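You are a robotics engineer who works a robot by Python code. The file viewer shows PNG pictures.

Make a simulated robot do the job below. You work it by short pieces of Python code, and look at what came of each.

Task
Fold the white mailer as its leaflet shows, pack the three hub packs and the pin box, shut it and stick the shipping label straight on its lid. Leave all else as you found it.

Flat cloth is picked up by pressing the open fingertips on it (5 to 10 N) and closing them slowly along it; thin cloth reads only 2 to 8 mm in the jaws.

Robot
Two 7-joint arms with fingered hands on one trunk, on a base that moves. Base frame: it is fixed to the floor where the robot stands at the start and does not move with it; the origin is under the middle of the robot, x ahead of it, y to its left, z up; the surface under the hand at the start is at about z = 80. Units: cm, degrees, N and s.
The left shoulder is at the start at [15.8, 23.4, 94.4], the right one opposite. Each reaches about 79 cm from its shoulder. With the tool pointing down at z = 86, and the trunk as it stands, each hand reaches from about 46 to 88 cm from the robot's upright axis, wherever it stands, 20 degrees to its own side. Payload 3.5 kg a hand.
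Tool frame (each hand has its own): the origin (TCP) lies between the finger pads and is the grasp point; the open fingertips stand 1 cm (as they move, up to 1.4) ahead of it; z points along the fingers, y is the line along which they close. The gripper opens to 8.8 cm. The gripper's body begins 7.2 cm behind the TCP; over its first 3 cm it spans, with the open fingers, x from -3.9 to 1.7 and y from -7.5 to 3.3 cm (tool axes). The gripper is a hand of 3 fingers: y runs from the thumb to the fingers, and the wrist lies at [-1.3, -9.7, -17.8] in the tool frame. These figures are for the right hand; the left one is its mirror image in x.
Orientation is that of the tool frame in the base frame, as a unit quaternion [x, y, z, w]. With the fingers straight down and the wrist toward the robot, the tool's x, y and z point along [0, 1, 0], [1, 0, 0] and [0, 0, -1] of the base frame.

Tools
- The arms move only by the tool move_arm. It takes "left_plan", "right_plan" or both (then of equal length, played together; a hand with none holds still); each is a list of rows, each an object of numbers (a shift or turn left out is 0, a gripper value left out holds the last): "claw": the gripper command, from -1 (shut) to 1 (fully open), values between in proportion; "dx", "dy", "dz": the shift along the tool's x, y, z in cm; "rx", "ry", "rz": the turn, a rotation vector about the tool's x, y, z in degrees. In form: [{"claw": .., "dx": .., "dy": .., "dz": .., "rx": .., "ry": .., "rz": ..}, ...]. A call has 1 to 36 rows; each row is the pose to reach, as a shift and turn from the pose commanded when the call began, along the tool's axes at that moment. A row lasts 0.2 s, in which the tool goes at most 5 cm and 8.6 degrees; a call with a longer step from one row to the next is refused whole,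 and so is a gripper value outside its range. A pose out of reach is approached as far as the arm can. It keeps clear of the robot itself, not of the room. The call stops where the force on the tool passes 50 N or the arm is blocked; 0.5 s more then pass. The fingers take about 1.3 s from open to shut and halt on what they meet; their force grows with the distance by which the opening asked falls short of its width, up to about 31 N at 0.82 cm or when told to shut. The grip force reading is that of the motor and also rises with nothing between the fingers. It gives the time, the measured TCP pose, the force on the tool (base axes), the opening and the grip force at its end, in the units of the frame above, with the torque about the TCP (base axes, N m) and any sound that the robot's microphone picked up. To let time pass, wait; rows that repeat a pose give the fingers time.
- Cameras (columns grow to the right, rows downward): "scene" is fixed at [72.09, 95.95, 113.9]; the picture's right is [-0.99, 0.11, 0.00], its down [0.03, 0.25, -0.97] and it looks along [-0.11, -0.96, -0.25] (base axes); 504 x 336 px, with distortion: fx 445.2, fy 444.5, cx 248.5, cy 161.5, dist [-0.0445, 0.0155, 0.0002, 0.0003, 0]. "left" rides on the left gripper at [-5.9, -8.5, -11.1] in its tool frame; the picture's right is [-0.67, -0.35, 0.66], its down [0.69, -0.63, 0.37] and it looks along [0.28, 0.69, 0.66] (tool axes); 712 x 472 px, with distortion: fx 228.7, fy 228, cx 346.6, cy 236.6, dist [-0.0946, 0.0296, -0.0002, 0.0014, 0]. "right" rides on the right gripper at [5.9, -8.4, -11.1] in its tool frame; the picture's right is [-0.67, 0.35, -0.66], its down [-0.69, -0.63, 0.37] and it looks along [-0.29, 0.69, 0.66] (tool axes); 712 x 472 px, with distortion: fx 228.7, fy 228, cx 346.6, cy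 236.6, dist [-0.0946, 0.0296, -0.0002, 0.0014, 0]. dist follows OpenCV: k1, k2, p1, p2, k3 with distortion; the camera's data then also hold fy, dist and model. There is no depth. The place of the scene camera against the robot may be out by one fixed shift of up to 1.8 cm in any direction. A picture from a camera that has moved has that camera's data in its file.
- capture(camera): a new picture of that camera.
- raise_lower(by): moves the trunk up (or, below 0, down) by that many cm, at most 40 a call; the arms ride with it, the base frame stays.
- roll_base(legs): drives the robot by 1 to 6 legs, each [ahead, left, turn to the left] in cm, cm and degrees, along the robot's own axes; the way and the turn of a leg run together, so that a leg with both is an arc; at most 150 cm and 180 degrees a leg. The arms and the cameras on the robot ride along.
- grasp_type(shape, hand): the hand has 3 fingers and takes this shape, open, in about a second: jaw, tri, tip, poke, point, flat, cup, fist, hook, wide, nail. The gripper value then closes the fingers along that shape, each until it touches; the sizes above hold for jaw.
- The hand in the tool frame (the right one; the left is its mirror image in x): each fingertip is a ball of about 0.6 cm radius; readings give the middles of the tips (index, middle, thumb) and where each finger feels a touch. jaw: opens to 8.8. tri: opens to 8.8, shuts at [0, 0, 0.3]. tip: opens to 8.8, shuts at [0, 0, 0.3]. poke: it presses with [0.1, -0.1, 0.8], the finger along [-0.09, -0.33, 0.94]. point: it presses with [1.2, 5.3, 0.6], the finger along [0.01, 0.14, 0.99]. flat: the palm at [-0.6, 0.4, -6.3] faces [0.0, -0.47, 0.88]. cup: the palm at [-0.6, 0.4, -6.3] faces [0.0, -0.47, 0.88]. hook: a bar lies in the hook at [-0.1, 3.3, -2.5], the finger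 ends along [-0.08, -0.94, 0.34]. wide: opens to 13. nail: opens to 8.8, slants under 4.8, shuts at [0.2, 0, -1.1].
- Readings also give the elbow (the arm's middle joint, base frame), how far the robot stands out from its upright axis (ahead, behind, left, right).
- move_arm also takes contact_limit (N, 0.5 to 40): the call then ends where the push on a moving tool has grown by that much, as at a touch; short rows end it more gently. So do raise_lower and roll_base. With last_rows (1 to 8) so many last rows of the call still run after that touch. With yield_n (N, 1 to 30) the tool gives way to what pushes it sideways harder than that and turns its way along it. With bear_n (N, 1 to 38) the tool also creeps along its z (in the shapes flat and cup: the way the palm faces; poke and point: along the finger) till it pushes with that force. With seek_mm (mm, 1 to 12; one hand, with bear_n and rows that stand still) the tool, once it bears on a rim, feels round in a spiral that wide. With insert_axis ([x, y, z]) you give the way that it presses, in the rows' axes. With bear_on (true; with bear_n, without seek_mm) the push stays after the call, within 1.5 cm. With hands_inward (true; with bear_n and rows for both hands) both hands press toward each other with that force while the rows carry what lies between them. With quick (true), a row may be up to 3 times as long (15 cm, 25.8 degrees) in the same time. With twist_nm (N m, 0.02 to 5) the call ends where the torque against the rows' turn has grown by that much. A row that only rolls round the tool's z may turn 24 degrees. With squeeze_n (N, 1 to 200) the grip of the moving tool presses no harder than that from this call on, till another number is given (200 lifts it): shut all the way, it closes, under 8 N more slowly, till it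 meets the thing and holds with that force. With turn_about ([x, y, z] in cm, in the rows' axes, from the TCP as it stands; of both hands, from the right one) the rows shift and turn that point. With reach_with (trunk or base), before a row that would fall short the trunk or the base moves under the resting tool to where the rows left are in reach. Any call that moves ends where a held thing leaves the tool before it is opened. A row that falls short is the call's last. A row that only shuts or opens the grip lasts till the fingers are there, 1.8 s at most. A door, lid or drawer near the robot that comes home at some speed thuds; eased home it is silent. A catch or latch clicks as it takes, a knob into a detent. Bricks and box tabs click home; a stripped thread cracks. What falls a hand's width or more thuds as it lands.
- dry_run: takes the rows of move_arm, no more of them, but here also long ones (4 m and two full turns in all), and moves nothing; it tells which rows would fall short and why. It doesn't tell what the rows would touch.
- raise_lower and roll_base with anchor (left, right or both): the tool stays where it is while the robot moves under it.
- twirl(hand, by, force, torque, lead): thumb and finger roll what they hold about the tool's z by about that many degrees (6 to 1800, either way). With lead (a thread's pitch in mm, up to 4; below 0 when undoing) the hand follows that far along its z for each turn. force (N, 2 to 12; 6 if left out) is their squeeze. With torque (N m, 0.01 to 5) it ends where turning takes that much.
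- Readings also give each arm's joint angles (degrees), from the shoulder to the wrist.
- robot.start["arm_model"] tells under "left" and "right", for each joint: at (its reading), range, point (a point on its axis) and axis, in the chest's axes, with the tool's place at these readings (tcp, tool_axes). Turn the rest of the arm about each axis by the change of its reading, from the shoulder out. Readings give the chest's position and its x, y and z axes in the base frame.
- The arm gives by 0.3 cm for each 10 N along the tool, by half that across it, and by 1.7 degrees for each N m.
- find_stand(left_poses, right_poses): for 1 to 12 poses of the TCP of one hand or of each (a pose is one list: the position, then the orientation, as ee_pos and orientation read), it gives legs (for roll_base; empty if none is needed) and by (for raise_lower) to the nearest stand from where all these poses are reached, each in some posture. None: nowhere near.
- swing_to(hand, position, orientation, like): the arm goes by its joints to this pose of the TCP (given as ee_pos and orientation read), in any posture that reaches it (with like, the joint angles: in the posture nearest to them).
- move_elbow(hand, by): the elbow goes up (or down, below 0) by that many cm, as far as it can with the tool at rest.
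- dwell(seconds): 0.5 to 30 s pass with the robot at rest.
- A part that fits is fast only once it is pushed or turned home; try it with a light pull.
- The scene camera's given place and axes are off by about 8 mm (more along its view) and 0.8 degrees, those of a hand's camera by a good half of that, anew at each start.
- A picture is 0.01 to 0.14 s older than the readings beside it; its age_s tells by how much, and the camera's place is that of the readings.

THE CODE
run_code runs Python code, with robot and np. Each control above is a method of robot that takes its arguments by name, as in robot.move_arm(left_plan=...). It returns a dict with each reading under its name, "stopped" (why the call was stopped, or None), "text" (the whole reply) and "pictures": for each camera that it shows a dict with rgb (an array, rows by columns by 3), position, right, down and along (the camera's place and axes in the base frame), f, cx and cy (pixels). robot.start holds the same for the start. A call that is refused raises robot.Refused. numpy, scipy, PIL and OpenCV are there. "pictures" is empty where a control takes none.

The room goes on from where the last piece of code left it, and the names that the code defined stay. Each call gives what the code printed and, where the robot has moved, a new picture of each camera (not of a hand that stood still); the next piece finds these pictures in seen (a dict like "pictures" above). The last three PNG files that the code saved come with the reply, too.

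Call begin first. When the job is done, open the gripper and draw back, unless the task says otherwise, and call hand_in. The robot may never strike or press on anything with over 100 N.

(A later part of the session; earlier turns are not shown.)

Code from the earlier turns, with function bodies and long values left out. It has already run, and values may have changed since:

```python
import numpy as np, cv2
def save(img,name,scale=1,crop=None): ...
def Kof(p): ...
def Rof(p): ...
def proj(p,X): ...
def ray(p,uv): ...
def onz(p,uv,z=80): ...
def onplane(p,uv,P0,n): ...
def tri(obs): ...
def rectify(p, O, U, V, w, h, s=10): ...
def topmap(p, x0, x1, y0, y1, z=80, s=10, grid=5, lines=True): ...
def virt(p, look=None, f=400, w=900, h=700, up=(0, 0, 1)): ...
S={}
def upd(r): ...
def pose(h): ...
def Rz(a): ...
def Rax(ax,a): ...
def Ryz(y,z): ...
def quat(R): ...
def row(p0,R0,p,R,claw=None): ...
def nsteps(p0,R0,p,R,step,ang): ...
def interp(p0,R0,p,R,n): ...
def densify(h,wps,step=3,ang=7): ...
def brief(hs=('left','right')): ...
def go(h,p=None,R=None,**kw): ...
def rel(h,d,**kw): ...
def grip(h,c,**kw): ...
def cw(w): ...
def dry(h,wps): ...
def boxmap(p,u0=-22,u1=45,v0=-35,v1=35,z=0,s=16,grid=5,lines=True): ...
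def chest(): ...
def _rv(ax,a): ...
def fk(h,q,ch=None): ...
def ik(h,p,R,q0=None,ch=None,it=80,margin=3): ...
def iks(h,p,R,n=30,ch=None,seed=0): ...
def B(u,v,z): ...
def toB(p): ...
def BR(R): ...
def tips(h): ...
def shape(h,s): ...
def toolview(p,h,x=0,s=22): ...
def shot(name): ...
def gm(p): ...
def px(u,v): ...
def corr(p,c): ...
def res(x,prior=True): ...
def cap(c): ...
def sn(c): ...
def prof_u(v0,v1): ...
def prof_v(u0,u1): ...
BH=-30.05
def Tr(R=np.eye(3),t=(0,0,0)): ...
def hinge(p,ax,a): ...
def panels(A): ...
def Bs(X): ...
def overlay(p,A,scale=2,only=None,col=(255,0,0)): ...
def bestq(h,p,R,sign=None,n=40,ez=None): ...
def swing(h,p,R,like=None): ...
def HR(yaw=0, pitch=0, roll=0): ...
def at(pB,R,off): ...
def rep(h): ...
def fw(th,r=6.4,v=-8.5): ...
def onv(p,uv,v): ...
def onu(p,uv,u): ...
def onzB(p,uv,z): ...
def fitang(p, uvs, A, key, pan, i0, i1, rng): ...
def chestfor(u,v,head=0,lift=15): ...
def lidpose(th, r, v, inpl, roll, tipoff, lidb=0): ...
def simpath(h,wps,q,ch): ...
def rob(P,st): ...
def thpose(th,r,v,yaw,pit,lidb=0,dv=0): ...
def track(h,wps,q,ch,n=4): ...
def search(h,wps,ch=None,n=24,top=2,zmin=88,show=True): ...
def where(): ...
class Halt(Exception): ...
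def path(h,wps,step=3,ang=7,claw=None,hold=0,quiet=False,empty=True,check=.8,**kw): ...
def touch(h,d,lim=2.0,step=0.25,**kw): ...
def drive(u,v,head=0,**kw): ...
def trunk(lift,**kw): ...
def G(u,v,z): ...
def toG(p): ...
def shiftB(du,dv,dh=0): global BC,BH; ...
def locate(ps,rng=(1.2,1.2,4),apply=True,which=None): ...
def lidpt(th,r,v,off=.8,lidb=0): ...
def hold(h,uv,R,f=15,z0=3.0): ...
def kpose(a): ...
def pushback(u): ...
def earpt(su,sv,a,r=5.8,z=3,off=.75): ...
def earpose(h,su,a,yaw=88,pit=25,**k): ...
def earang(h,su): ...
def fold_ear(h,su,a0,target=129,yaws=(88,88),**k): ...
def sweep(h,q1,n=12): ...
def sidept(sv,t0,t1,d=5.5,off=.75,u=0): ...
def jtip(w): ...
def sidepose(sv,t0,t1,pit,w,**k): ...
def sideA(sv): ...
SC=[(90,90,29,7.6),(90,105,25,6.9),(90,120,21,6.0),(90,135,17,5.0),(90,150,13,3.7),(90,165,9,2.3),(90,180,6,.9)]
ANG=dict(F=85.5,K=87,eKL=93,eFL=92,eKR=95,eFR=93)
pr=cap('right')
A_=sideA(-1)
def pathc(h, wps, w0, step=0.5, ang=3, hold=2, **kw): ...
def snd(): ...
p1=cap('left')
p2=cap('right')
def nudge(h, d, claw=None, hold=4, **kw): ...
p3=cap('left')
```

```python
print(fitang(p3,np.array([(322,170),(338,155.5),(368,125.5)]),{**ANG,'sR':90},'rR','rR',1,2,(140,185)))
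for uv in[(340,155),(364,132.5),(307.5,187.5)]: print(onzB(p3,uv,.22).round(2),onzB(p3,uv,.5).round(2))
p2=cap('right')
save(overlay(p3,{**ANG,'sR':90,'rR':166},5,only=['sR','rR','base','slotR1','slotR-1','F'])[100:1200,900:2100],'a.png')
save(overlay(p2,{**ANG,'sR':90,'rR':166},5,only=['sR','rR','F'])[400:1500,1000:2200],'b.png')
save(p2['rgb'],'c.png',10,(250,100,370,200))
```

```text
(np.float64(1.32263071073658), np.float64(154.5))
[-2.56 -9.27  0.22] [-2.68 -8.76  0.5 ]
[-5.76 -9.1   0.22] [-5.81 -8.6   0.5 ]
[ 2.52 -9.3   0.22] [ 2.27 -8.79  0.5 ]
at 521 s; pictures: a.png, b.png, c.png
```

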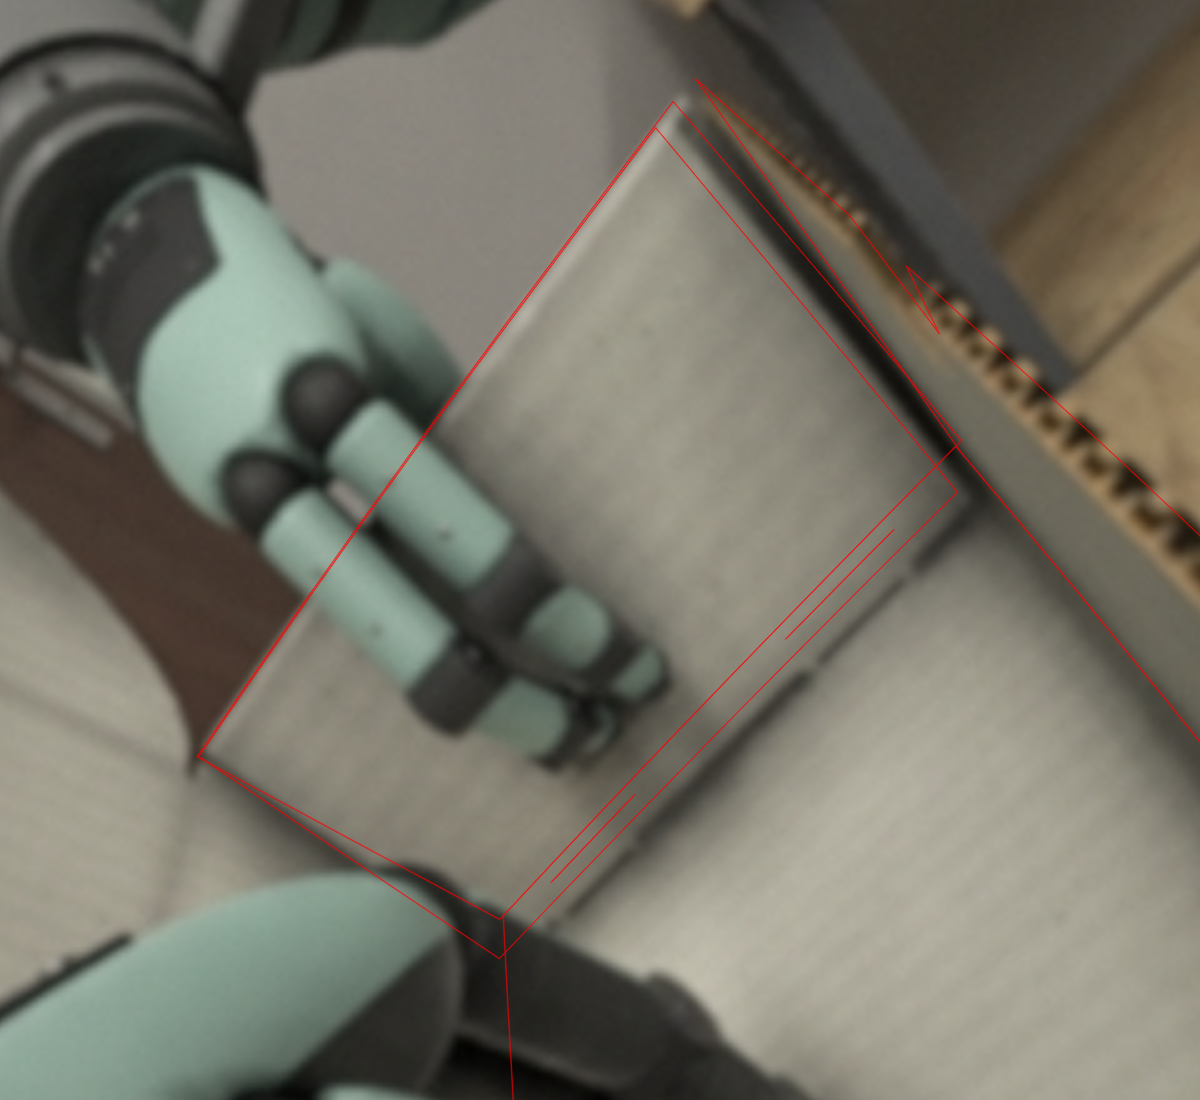

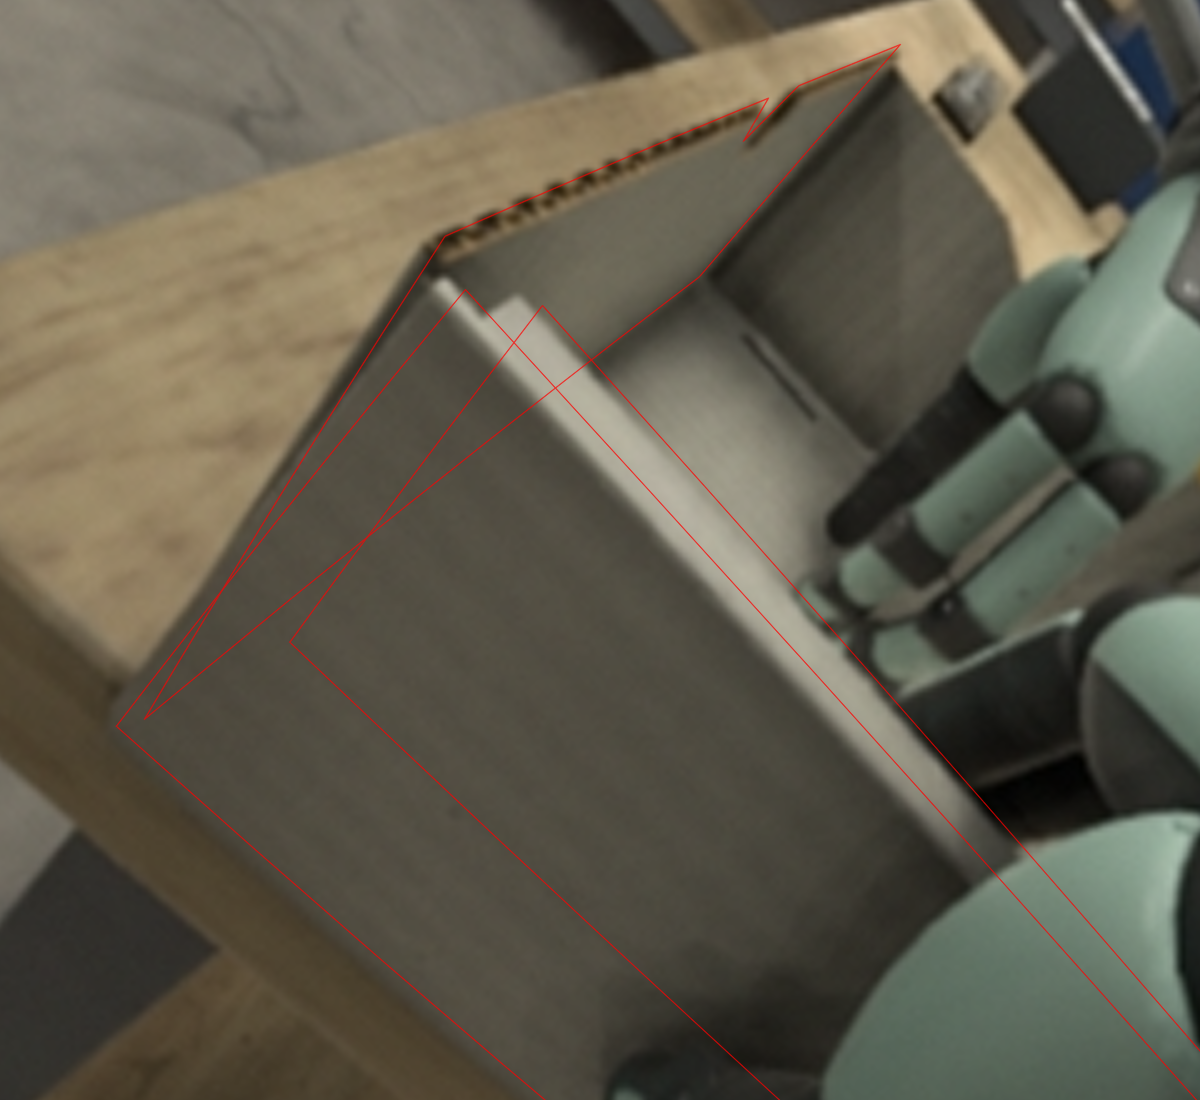

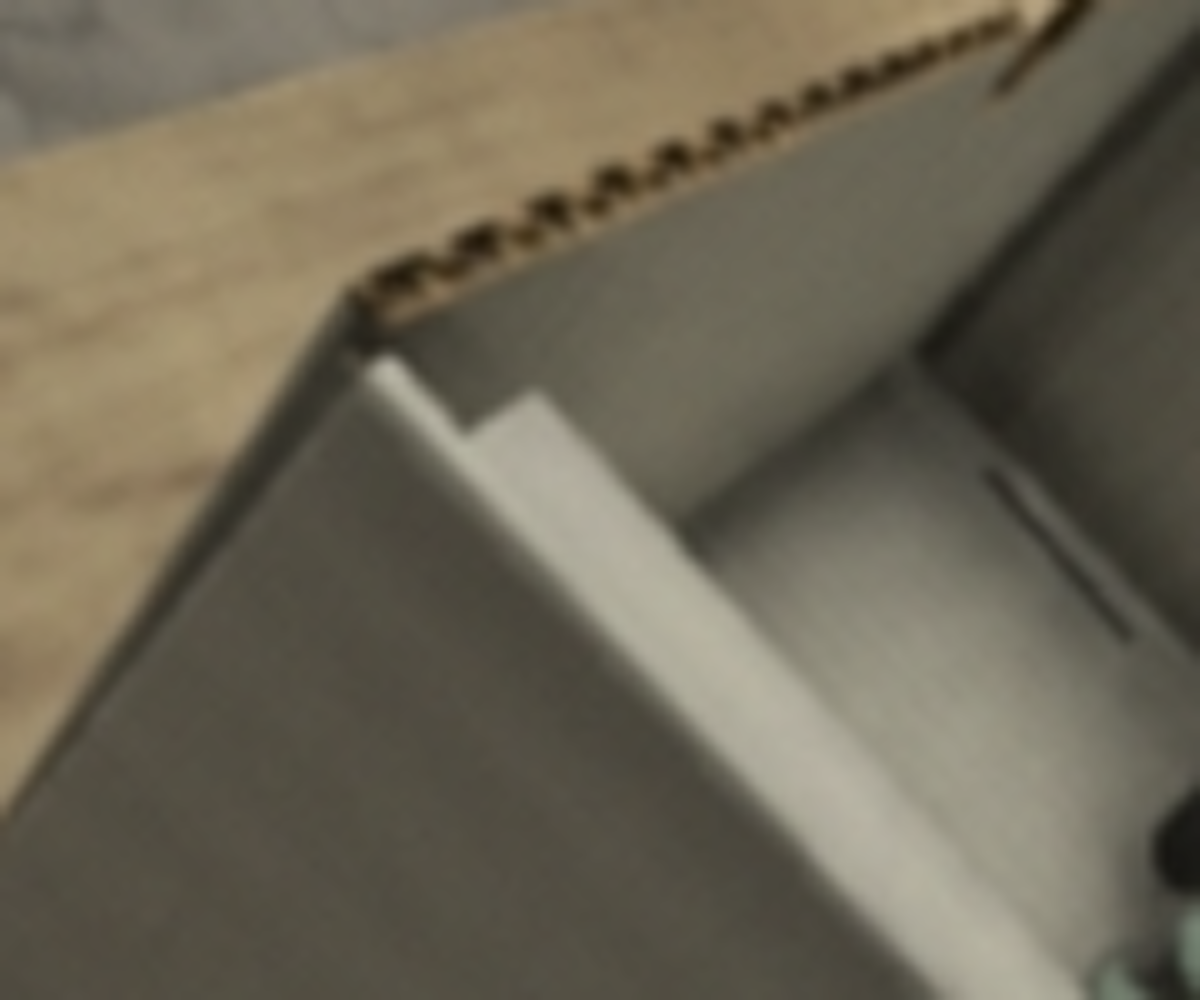

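```python
def tilt(h,deg,d=(0,0,0),hold=3,claw=-1,n=4):
    # pitch up (fingers rise, thumb sinks) about the TCP, relative to the commanded pose
    R=pose(h)[1]; t=R.T@(Rz(BH)@np.asarray(d,float))
    rows=[dict(rx=float(-deg*i/n),dx=float(t[0]*i/n),dy=float(t[1]*i/n),dz=float(t[2]*i/n),claw=float(claw)) for i in range(1,n+1)]; rows+=[dict(rows[-1])]*hold
    r=upd(robot.move_arm(**{h+'_plan':rows})); rep(h); print('   pitch',round(np.degrees(np.arcsin(pose(h)[1][2,1])),1),'w',S[h+'_width'],'ff',S[h+'_finger_force'],snd(),r['stopped']); return r
print(np.degrees(np.arcsin(pose('right')[1][2,1])))
for i in range(3):
    tilt('right',4,(0,-.1,.08))
    if S['right_width']<1.3: break
p3=cap('left'); save(p3['rgb'],'c.png',5,(180,20,420,240))
```

```text
6.517783949243367
right tips(B) [[-0.31, -10.55, 2.95], [0.8, -10.54, 2.85], [-0.07, -12.13, 2.62]] F(B) [-1.9 -4.8 -1.2] touch ['right_touch: [[0.29, 0.61, 0.06], [-0.84, 0.64, 0.04], [0.03, -0.46, 0.08]]']
   pitch 10.0 w 1.07 ff 30.4 [] None
at 523 s; pictures: scene, right, c.png
```

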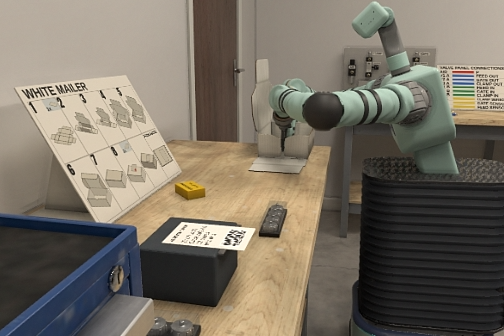

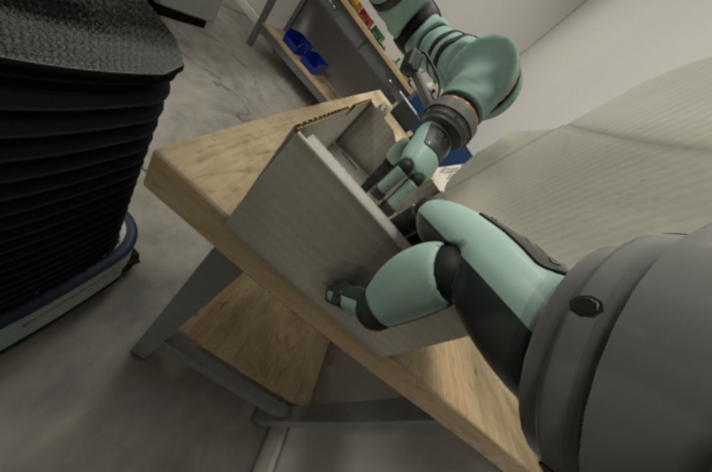

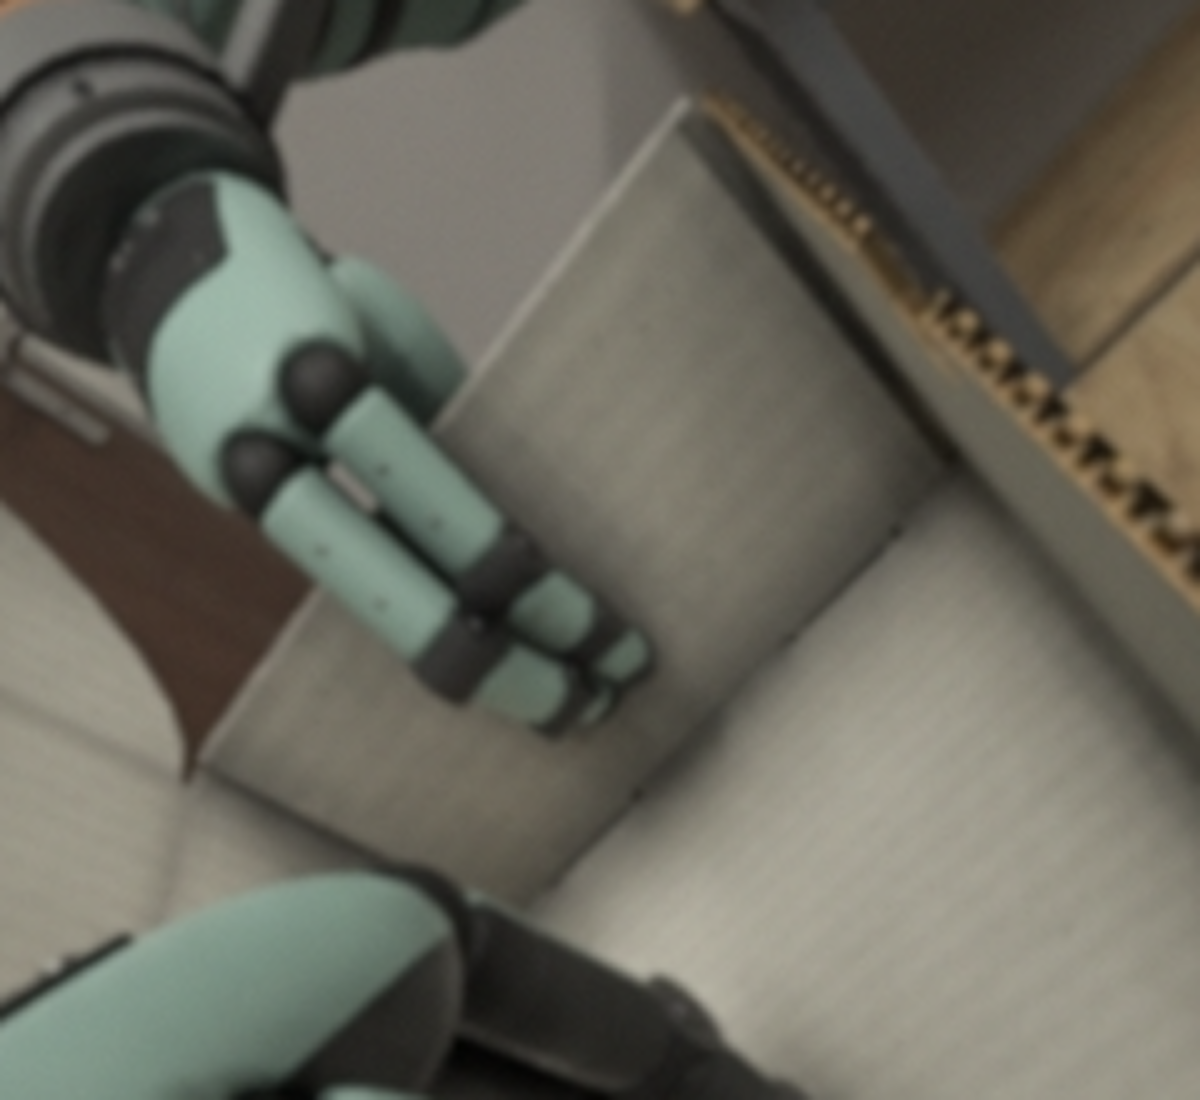

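```python
LOG=[]
_KN=('clock','left_','right_','trunk','robot x','stands out','chest','stops so far','right joints','left joints','at ')
def upd(r):
    for k,v in r.items():
        if k not in('pictures','text'): S[k]=v
    S['text']=r.get('text') or ''
    for l in S['text'].split('\n'):
        if l and not l.startswith(_KN) and 'stopped in row' not in l and 'picture' not in l: LOG.append(l); print('  !!',l)
    return r
tilt('right',0,(0,-.12,0))
tilt('right',-4,(0,0,-.1))
p3=cap('left'); save(p3['rgb'],'c.png',5,(180,20,420,240))
print(onzB(p3,((897/5+180),(530/5+20)),.22),onzB(p3,((790/5+180),(640/5+20)),.22),onzB(p3,((638/5+180),(793/5+20)),.22))
```

```text
right tips(B) [[-0.21, -10.6, 2.77], [0.85, -10.54, 2.86], [-0.14, -12.1, 2.66]] F(B) [-2.7 -4.2 -0.1] touch ['right_touch: [[0.28, 0.49, 0.03], [-0.93, 0.57, 0.0], [0.13, -0.36, 0.09]]']
   pitch 10.0 w 1.09 ff 31.0 [] None
right tips(B) [[-0.58, -10.54, 2.7], [0.77, -10.53, 2.87], [0.08, -12.12, 2.62]] F(B) [2.2 0.3 2.4] touch ['right_touch: [[0.66, 0.54, 0.19], [-0.72, 0.53, -0.09], [0.02, -0.56, 0.06]]']
   pitch 6.5 w 1.05 ff 30.9 [] None
  !! taken
[ -5.87230215 -10.70522891   0.22      ] [ -2.78949199 -10.62408368   0.22      ] [  2.10824298 -10.69218077   0.22      ]
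at 526 s; pictures: scene, right, c.png
```

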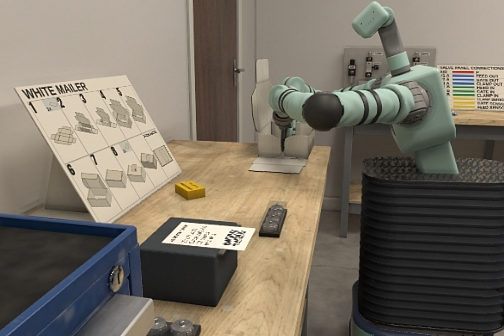

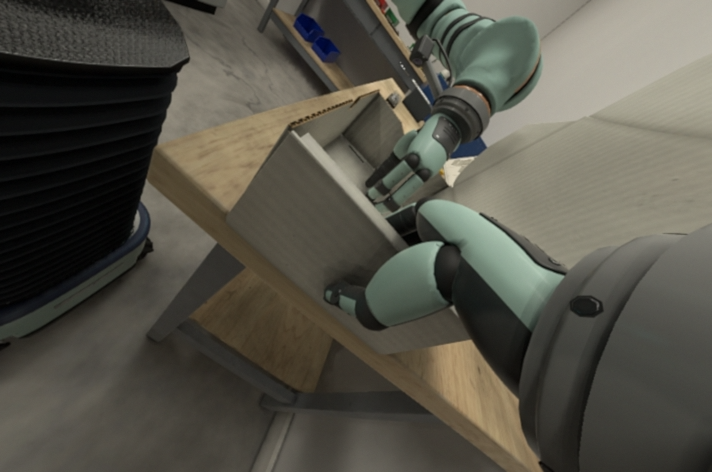

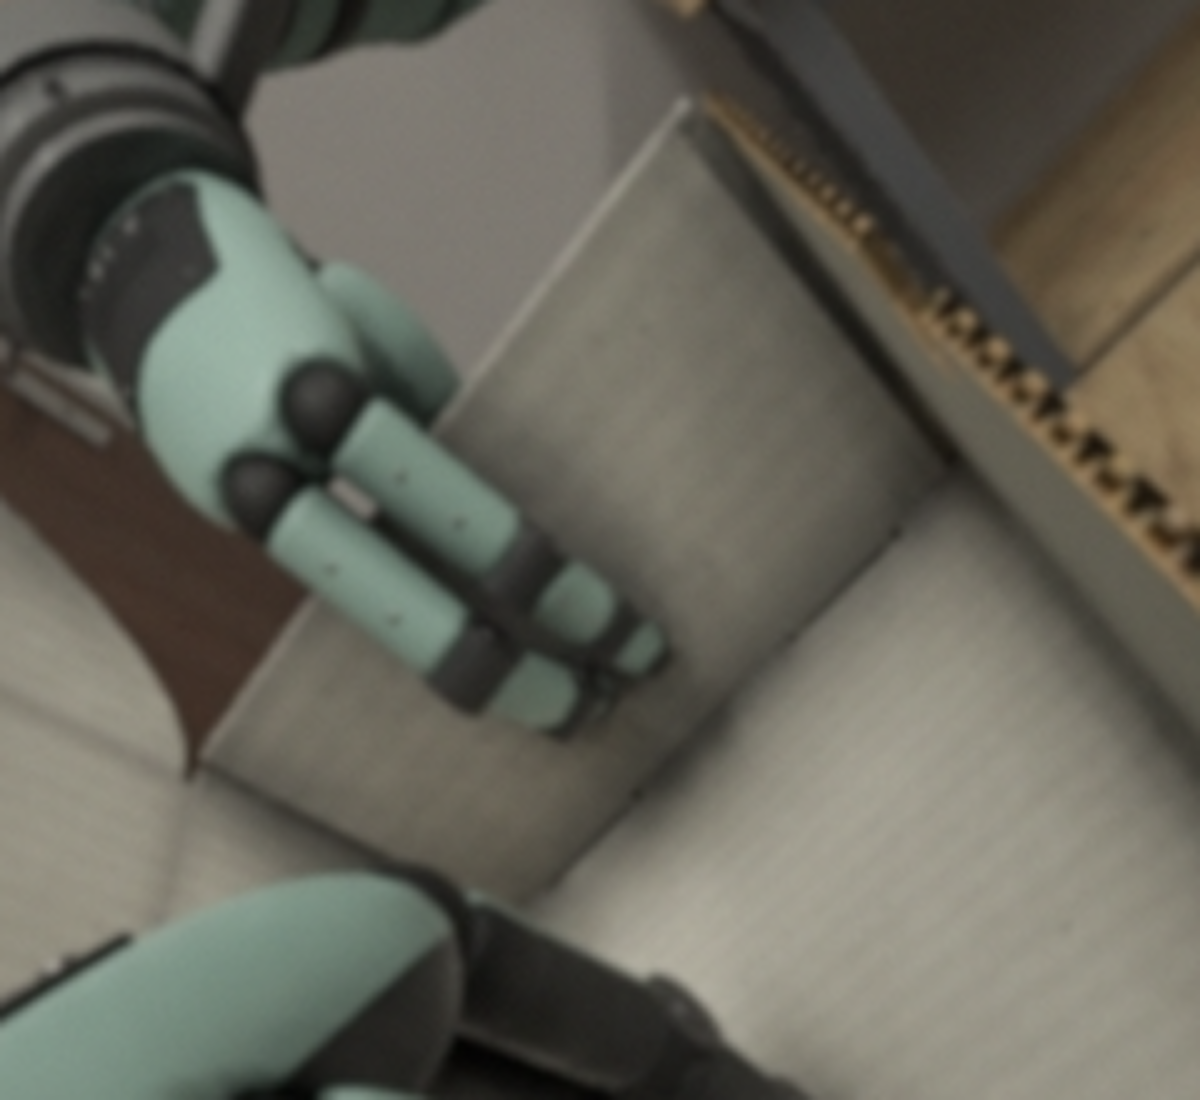

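```python
_KN=_KN+('taken',)
for w in(1.8,3,4.5):
    r=upd(robot.move_arm(right_plan=[dict(claw=cw(w))]*4)); rep('right')
p3=cap('left'); save(p3['rgb'],'c.png',5,(180,20,420,240))
p2=cap('right'); save(overlay(p2,{**ANG,'sR':90,'rR':180},2),'a.png')
```

```text
!! heard: click, click
right tips(B) [[-0.83, -10.38, 2.71], [0.69, -10.21, 2.93], [-0.15, -12.55, 2.6]] F(B) [-0.2  0.3 -0.1] touch ['heard: click, click']
right tips(B) [[-0.5, -9.41, 2.66], [0.9, -9.29, 2.71], [-0.01, -13.66, 2.33]] F(B) [ 0.3  0.2 -0.5] touch []
right tips(B) [[-0.45, -8.63, 2.76], [0.98, -8.61, 2.83], [0.04, -14.24, 2.27]] F(B) [-0.9  0.9  0.2] touch []
at 531 s; pictures: scene, right, c.png, a.png
```

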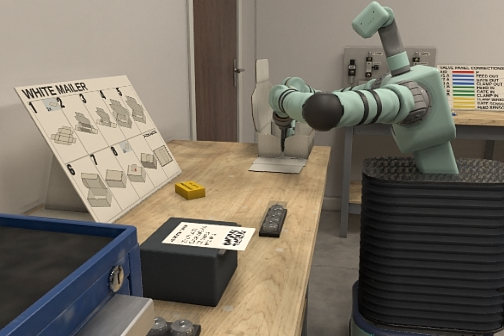

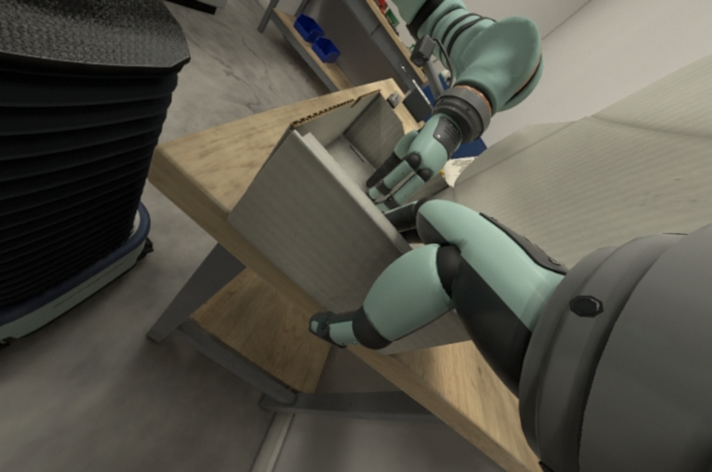

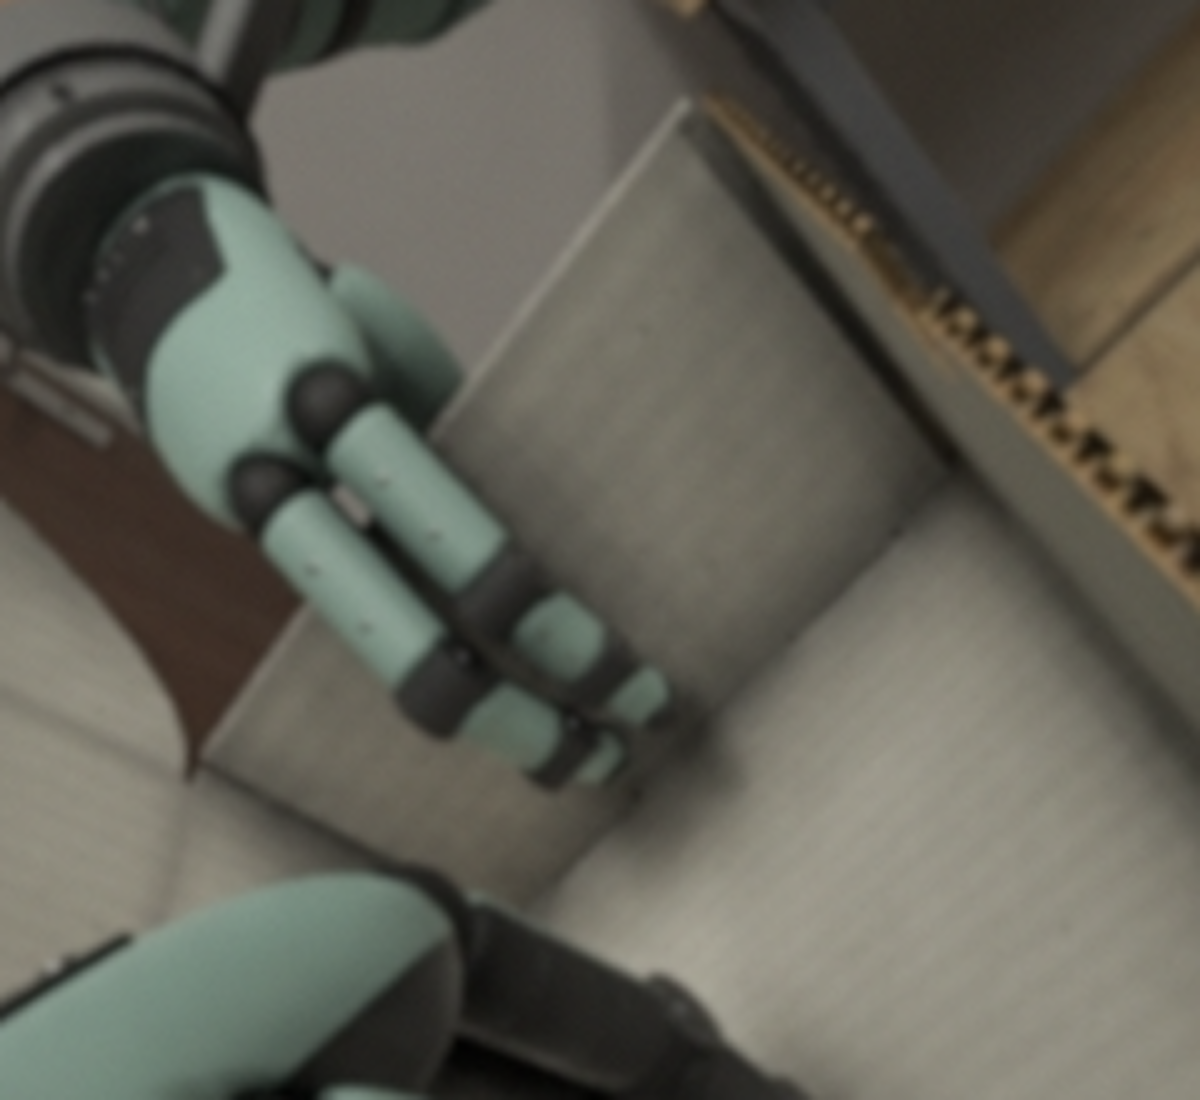

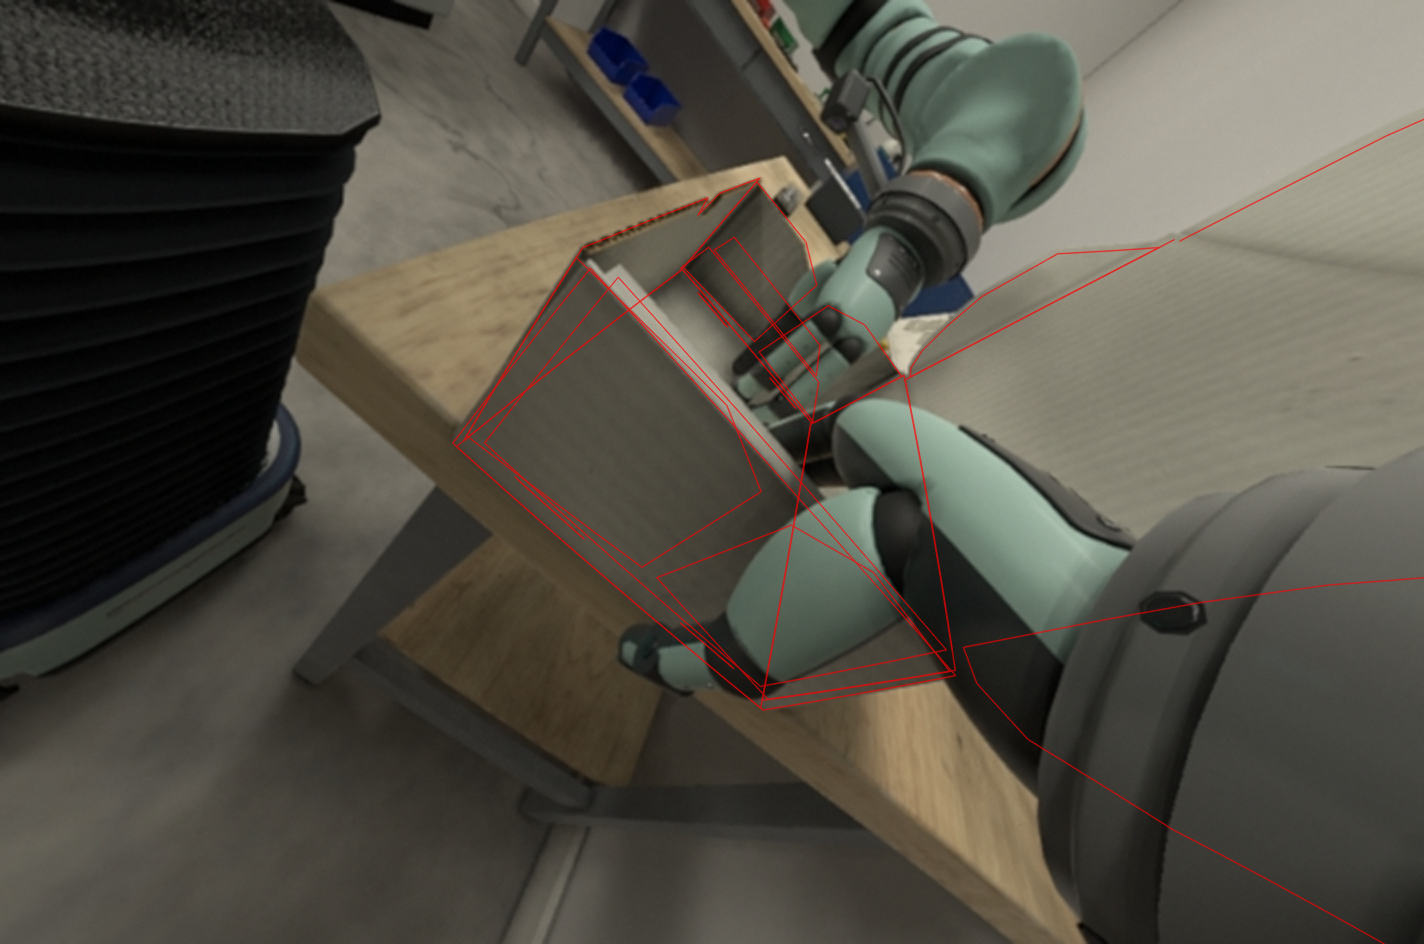

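```python
ANG.update(sR=90,rR=180,eKR=90,eFR=90,F=87.5,K=87)
path('right',[(pose('right')[0]+[0,0,9],None),(B(-2,-24,18),HR(80))],step=1.5)
path('left',[(pose('left')[0]+[0,0,3],None),(B(0,4.5,13),HR(-80)),(B(-1,26,15),HR(-85))],step=2,check=1.5)
Wr=(B(-5,-32,20),HR(60))
RW=[Wr,(B(1,-3,16),HR(78)),(B(2.3,11.45,13),HR(80)),(B(2.3,11.45,4.5),HR(80)),(B(2.3,11,6.5),HR(80)),(B(2.3,11.45,13),HR(80)),(B(0,-4,13),HR(80)),(B(0,-4,1),HR(80))]
res_=search('right',RW,n=40,zmin=88)
print(sweep('right',res_[0][1][0]).tolist())
pr=cap('right'); pl=cap('left')
save(overlay(pr,ANG,2),'a.png');save(overlay(pl,ANG,2),'b.png')
```

```text
right p [ 37.39 -68.62  98.1 ] y [ 0.47  0.88 -0.  ] z [ 0. -0. -1.] F [0.4, 0.2, 0.4] w 4.34 ff 0.0 q [84, 82, -25, 118, -90, 98, 135] stop None
left p [ 53.5  -21.35  94.89] y [-0.21 -0.98  0.  ] z [-0. -0. -1.] F [0.0, 0.2, 0.2] w 3.02 ff 0.1 q [83, 105, -47, 105, -69, 95, 92] stop None
  cost 0.99 [80, 115, -31, 123, -67, 79, 138] [107, 23, -61, 86, -120, 78, 164] [89, 48, -57, 115, -121, 75, 164] elbow [-31. -57.  30.] [ -6. -42.  14.]
  cost 0.96 [50, 94, 13, 121, 153, -102, 26] [100, 18, -52, 86, 100, -88, 30] [80, 41, -45, 115, 102, -89, 29] elbow [-25. -59.  22.] [ -7. -40.   9.]
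[[-1.0, -20.0, 18.0], [-4.0, -16.0, 24.0], [-6.0, -14.0, 31.0], [-5.0, -14.0, 38.0], [-3.0, -16.0, 45.0], [2.0, -20.0, 48.0], [7.0, -24.0, 47.0], [11.0, -26.0, 43.0], [12.0, -28.0, 37.0], [10.0, -28.0, 30.0], [4.0, -28.0, 24.0], [-3.0, -29.0, 20.0]]
at 540 s; pictures: scene, right, left, a.png, b.png
```

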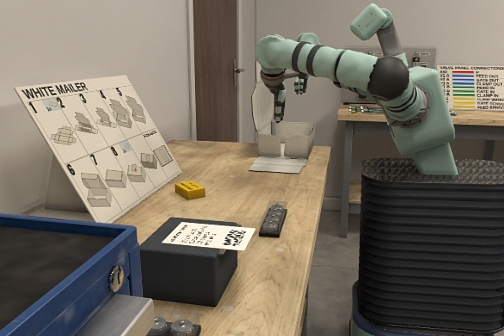

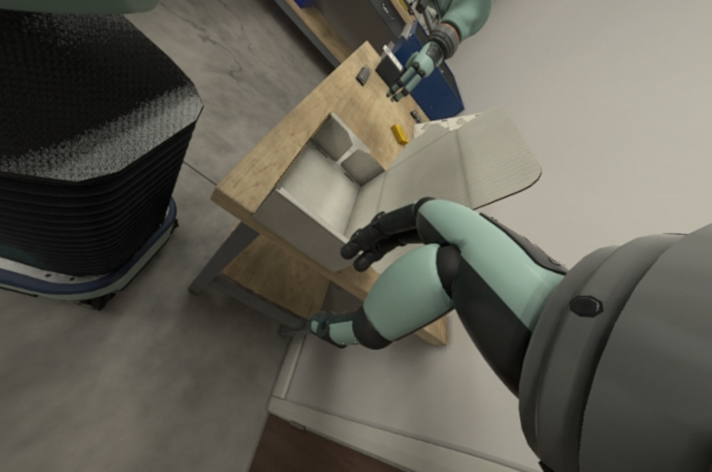

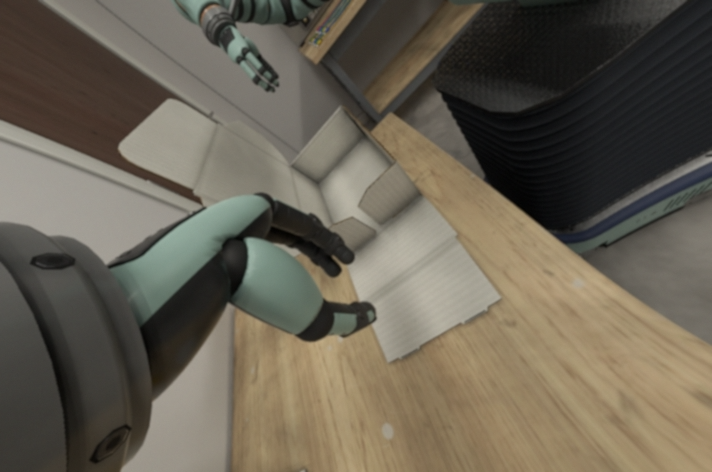

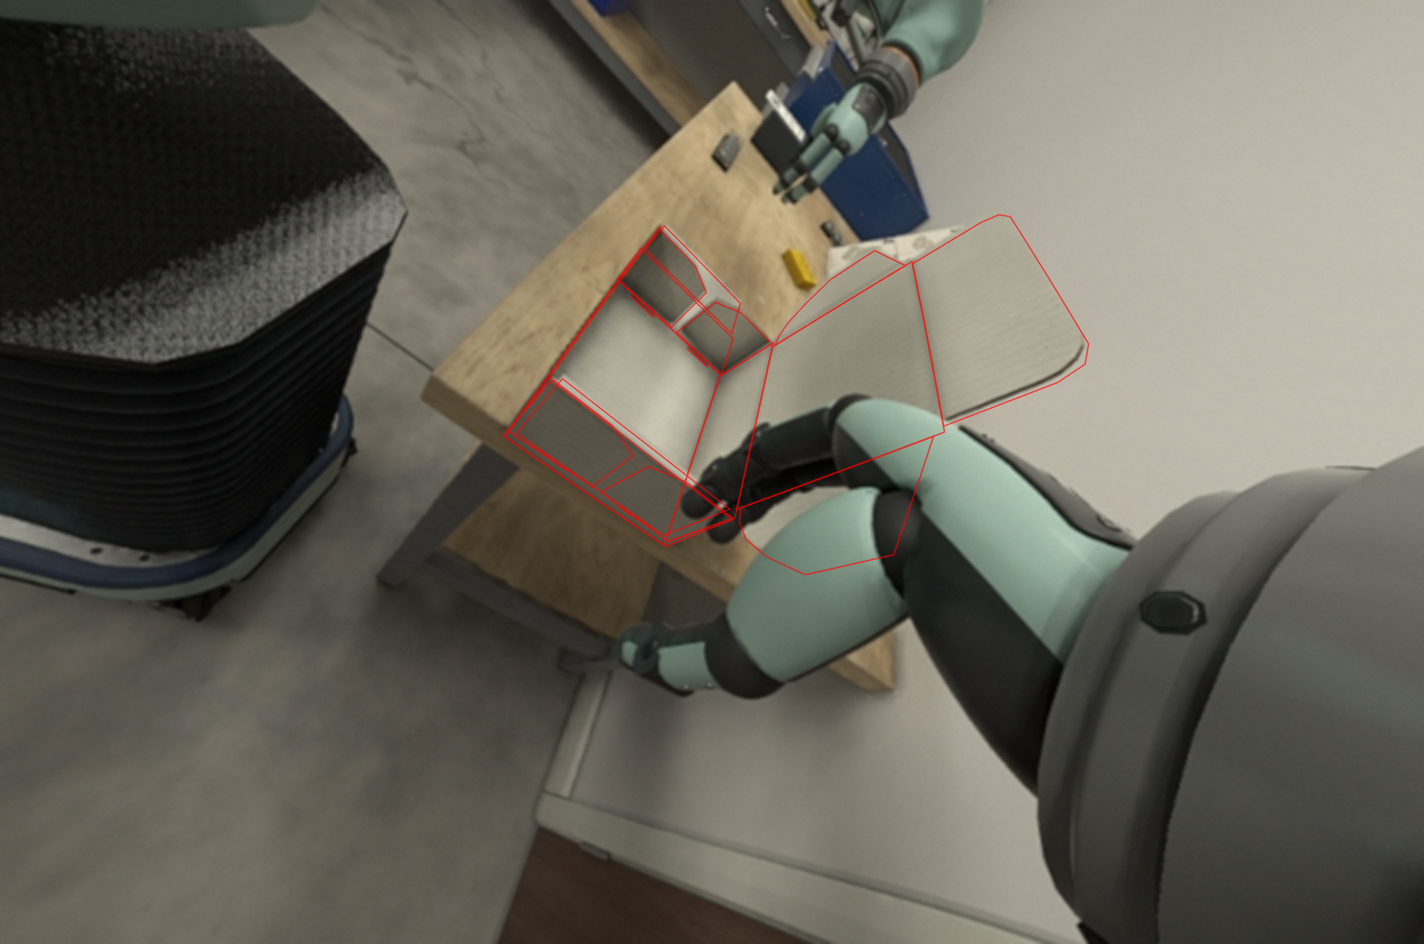

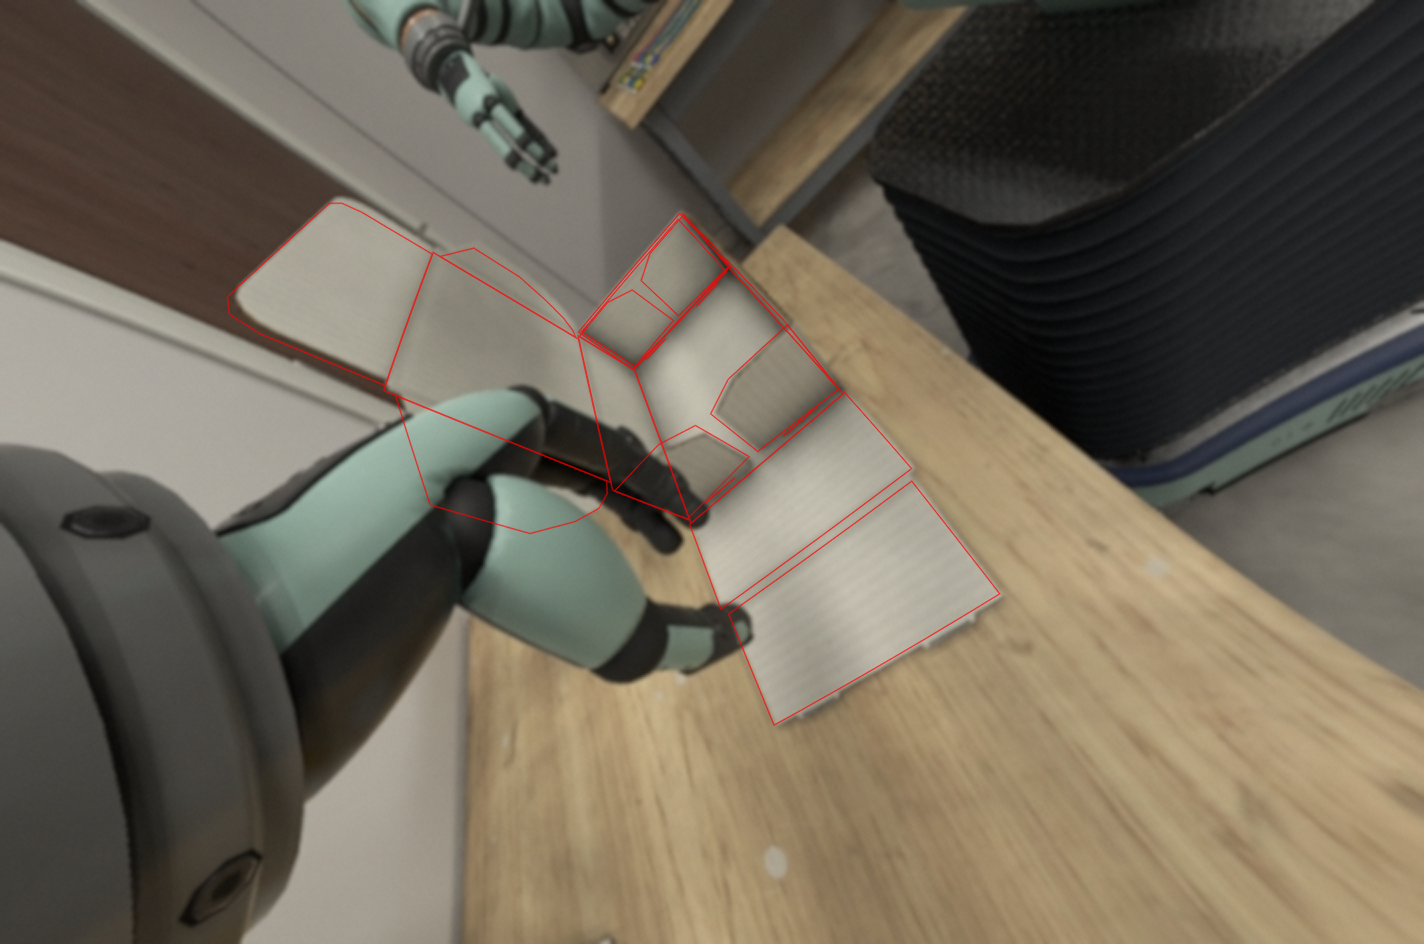

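```python
go('right',*Wr,step=3)
qq=[Q for c,Q in res_ if Q[0,5]<0][0][0]
print(sweep('right',qq).tolist())
swing('right',*Wr,like=qq)
w=where(); drive(w[0],w[1]+8,w[2])
shape('left','flat'); FL=np.array(S['left_fingertips'][1]); print(S['left_fingertips'])
RF=HR(-88,20)
LW=[at((1,32,8),RF,FL),at((1,31.5,1.0),RF,FL),at((1,25.8,1.0),RF,FL)]+[at(sidept(1,a,b,u=1),HR(-88,pt),FL) for a,b,pt in[(15,18,25),(30,22,28),(45,25,30),(60,25,30),(80,25,30)]]
print(dry('left',LW)); print(dry('right',RW[1:]))
```

```text
right p [ 31.97 -75.4   99.97] y [ 0.74  0.67 -0.  ] z [-0.  0. -1.] F [0.6, 0.1, -0.3] w 4.34 ff 0.0 q [38, 102, 20, 120, -80, 92, 142] stop None
[[-3.0, -29.0, 20.0], [-5.0, -23.0, 25.0], [-6.0, -20.0, 32.0], [-5.0, -19.0, 40.0], [-3.0, -21.0, 45.0], [2.0, -24.0, 48.0], [6.0, -28.0, 48.0], [10.0, -30.0, 43.0], [11.0, -31.0, 37.0], [9.0, -30.0, 30.0], [4.0, -29.0, 24.0], [-3.0, -29.0, 20.0]]
right p [ 31.76 -75.39  99.95] y [ 0.74  0.68 -0.  ] z [ 0. -0. -1.] F [-0.4, 0.1, -0.6] w 4.37 ff 0.1 q [47, 96, 16, 121, 154, -100, 24] stop None
base [-47.46   1.59   0.8 ] None
[[-1.03, 7.97, -1.8], [0.91, 8.25, -1.07], [-3.78, 4.44, -3.85]]
every row is in reach
left fingertips at the last pose, as now bent (base frame): [[49.5, -33.8, 94.4], [51.2, -35.0, 93.9], [47.9, -29.2, 94.4]]
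every row is in reach
right fingertips at the last pose, as now bent (base frame): [[46.1, -47.7, 80.7], [47.3, -48.3, 80.7], [43.9, -52.9, 80.8]]
at 548 s; pictures: scene, right, left
```

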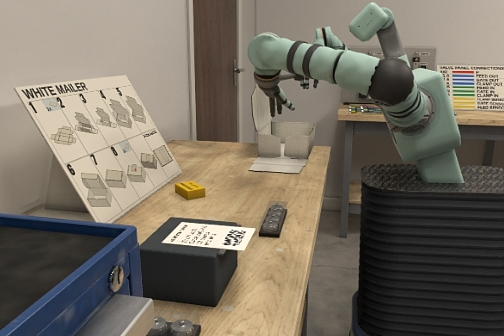

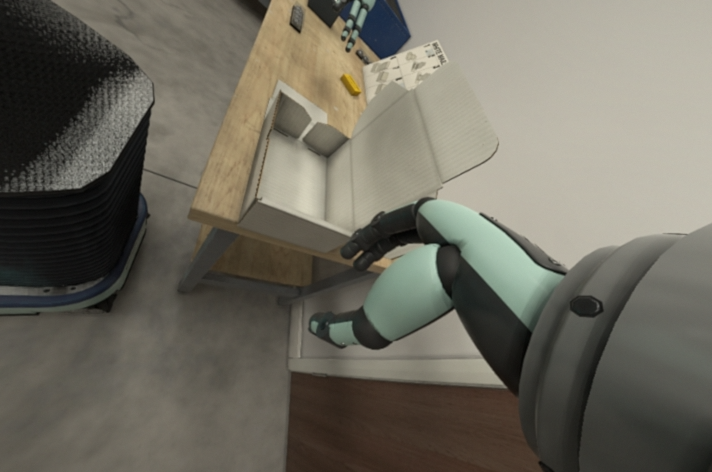

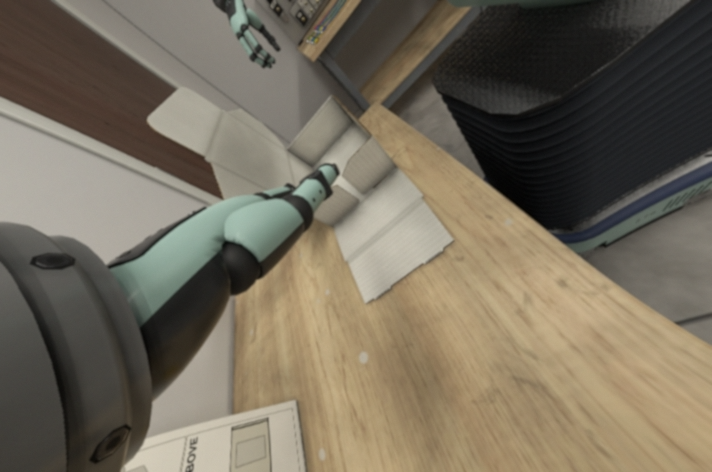

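```python
print('pin',toB([78,-2.5,80]),'pack',toB([60,18,80]))
path('left',LW[:1],step=2); path('left',[at((1,31.5,1.3),RF,FL)],step=1,contact_limit=5); rep('left'); print(toB(S['left_elbow']))
grip('right',cw(3.2))
path('right',RW[1:3],step=2.5); print(toB(S['right_elbow']))
pr=cap('right'); pl=cap('left')
save(overlay(pr,ANG,2),'a.png');save(overlay(pl,ANG,2),'b.png')
```

```text
pin [16.47105014 51.55735941  0.        ] pack [-6.95780625 65.53372119  0.        ]
left p [58.29 -9.04 84.1 ] y [-0.26 -0.9   0.34] z [-0.1  -0.33 -0.94] F [0.4, 0.4, 0.3] w 0.0 ff 0.0 q [67, 105, -60, 92, -43, 90, 54] stop None
left p [58.45 -9.55 77.49] y [-0.26 -0.9   0.35] z [-0.09 -0.33 -0.94] F [0.1, 0.2, 0.0] w 0.0 ff 0.1 q [62, 100, -62, 91, -42, 84, 50] stop None
left tips(B) [[-0.75, 31.96, 2.31], [1.19, 31.11, 2.04], [-3.28, 35.61, 2.92]] F(B) [0.  0.2 0. ] touch []
[-26.13261851  54.2973261   21.84      ]
right p [ 34.37 -67.7   99.99] y [ 0.74  0.67 -0.  ] z [ 0. -0. -1.] F [-0.3, 0.0, -0.4] w 3.21 ff 0.0 q [47, 96, 16, 121, 154, -100, 24] stop None
right p [ 52.09 -36.36  92.93] y [0.47 0.88 0.  ] z [ 0. -0. -1.] F [-1.2, 0.8, 0.2] w 3.23 ff 0.1 q [103, 32, -46, 98, 114, -95, 35] stop None
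[ -2.89274545 -24.3044137   18.67      ]
at 559 s; pictures: scene, right, left, a.png, b.png
```

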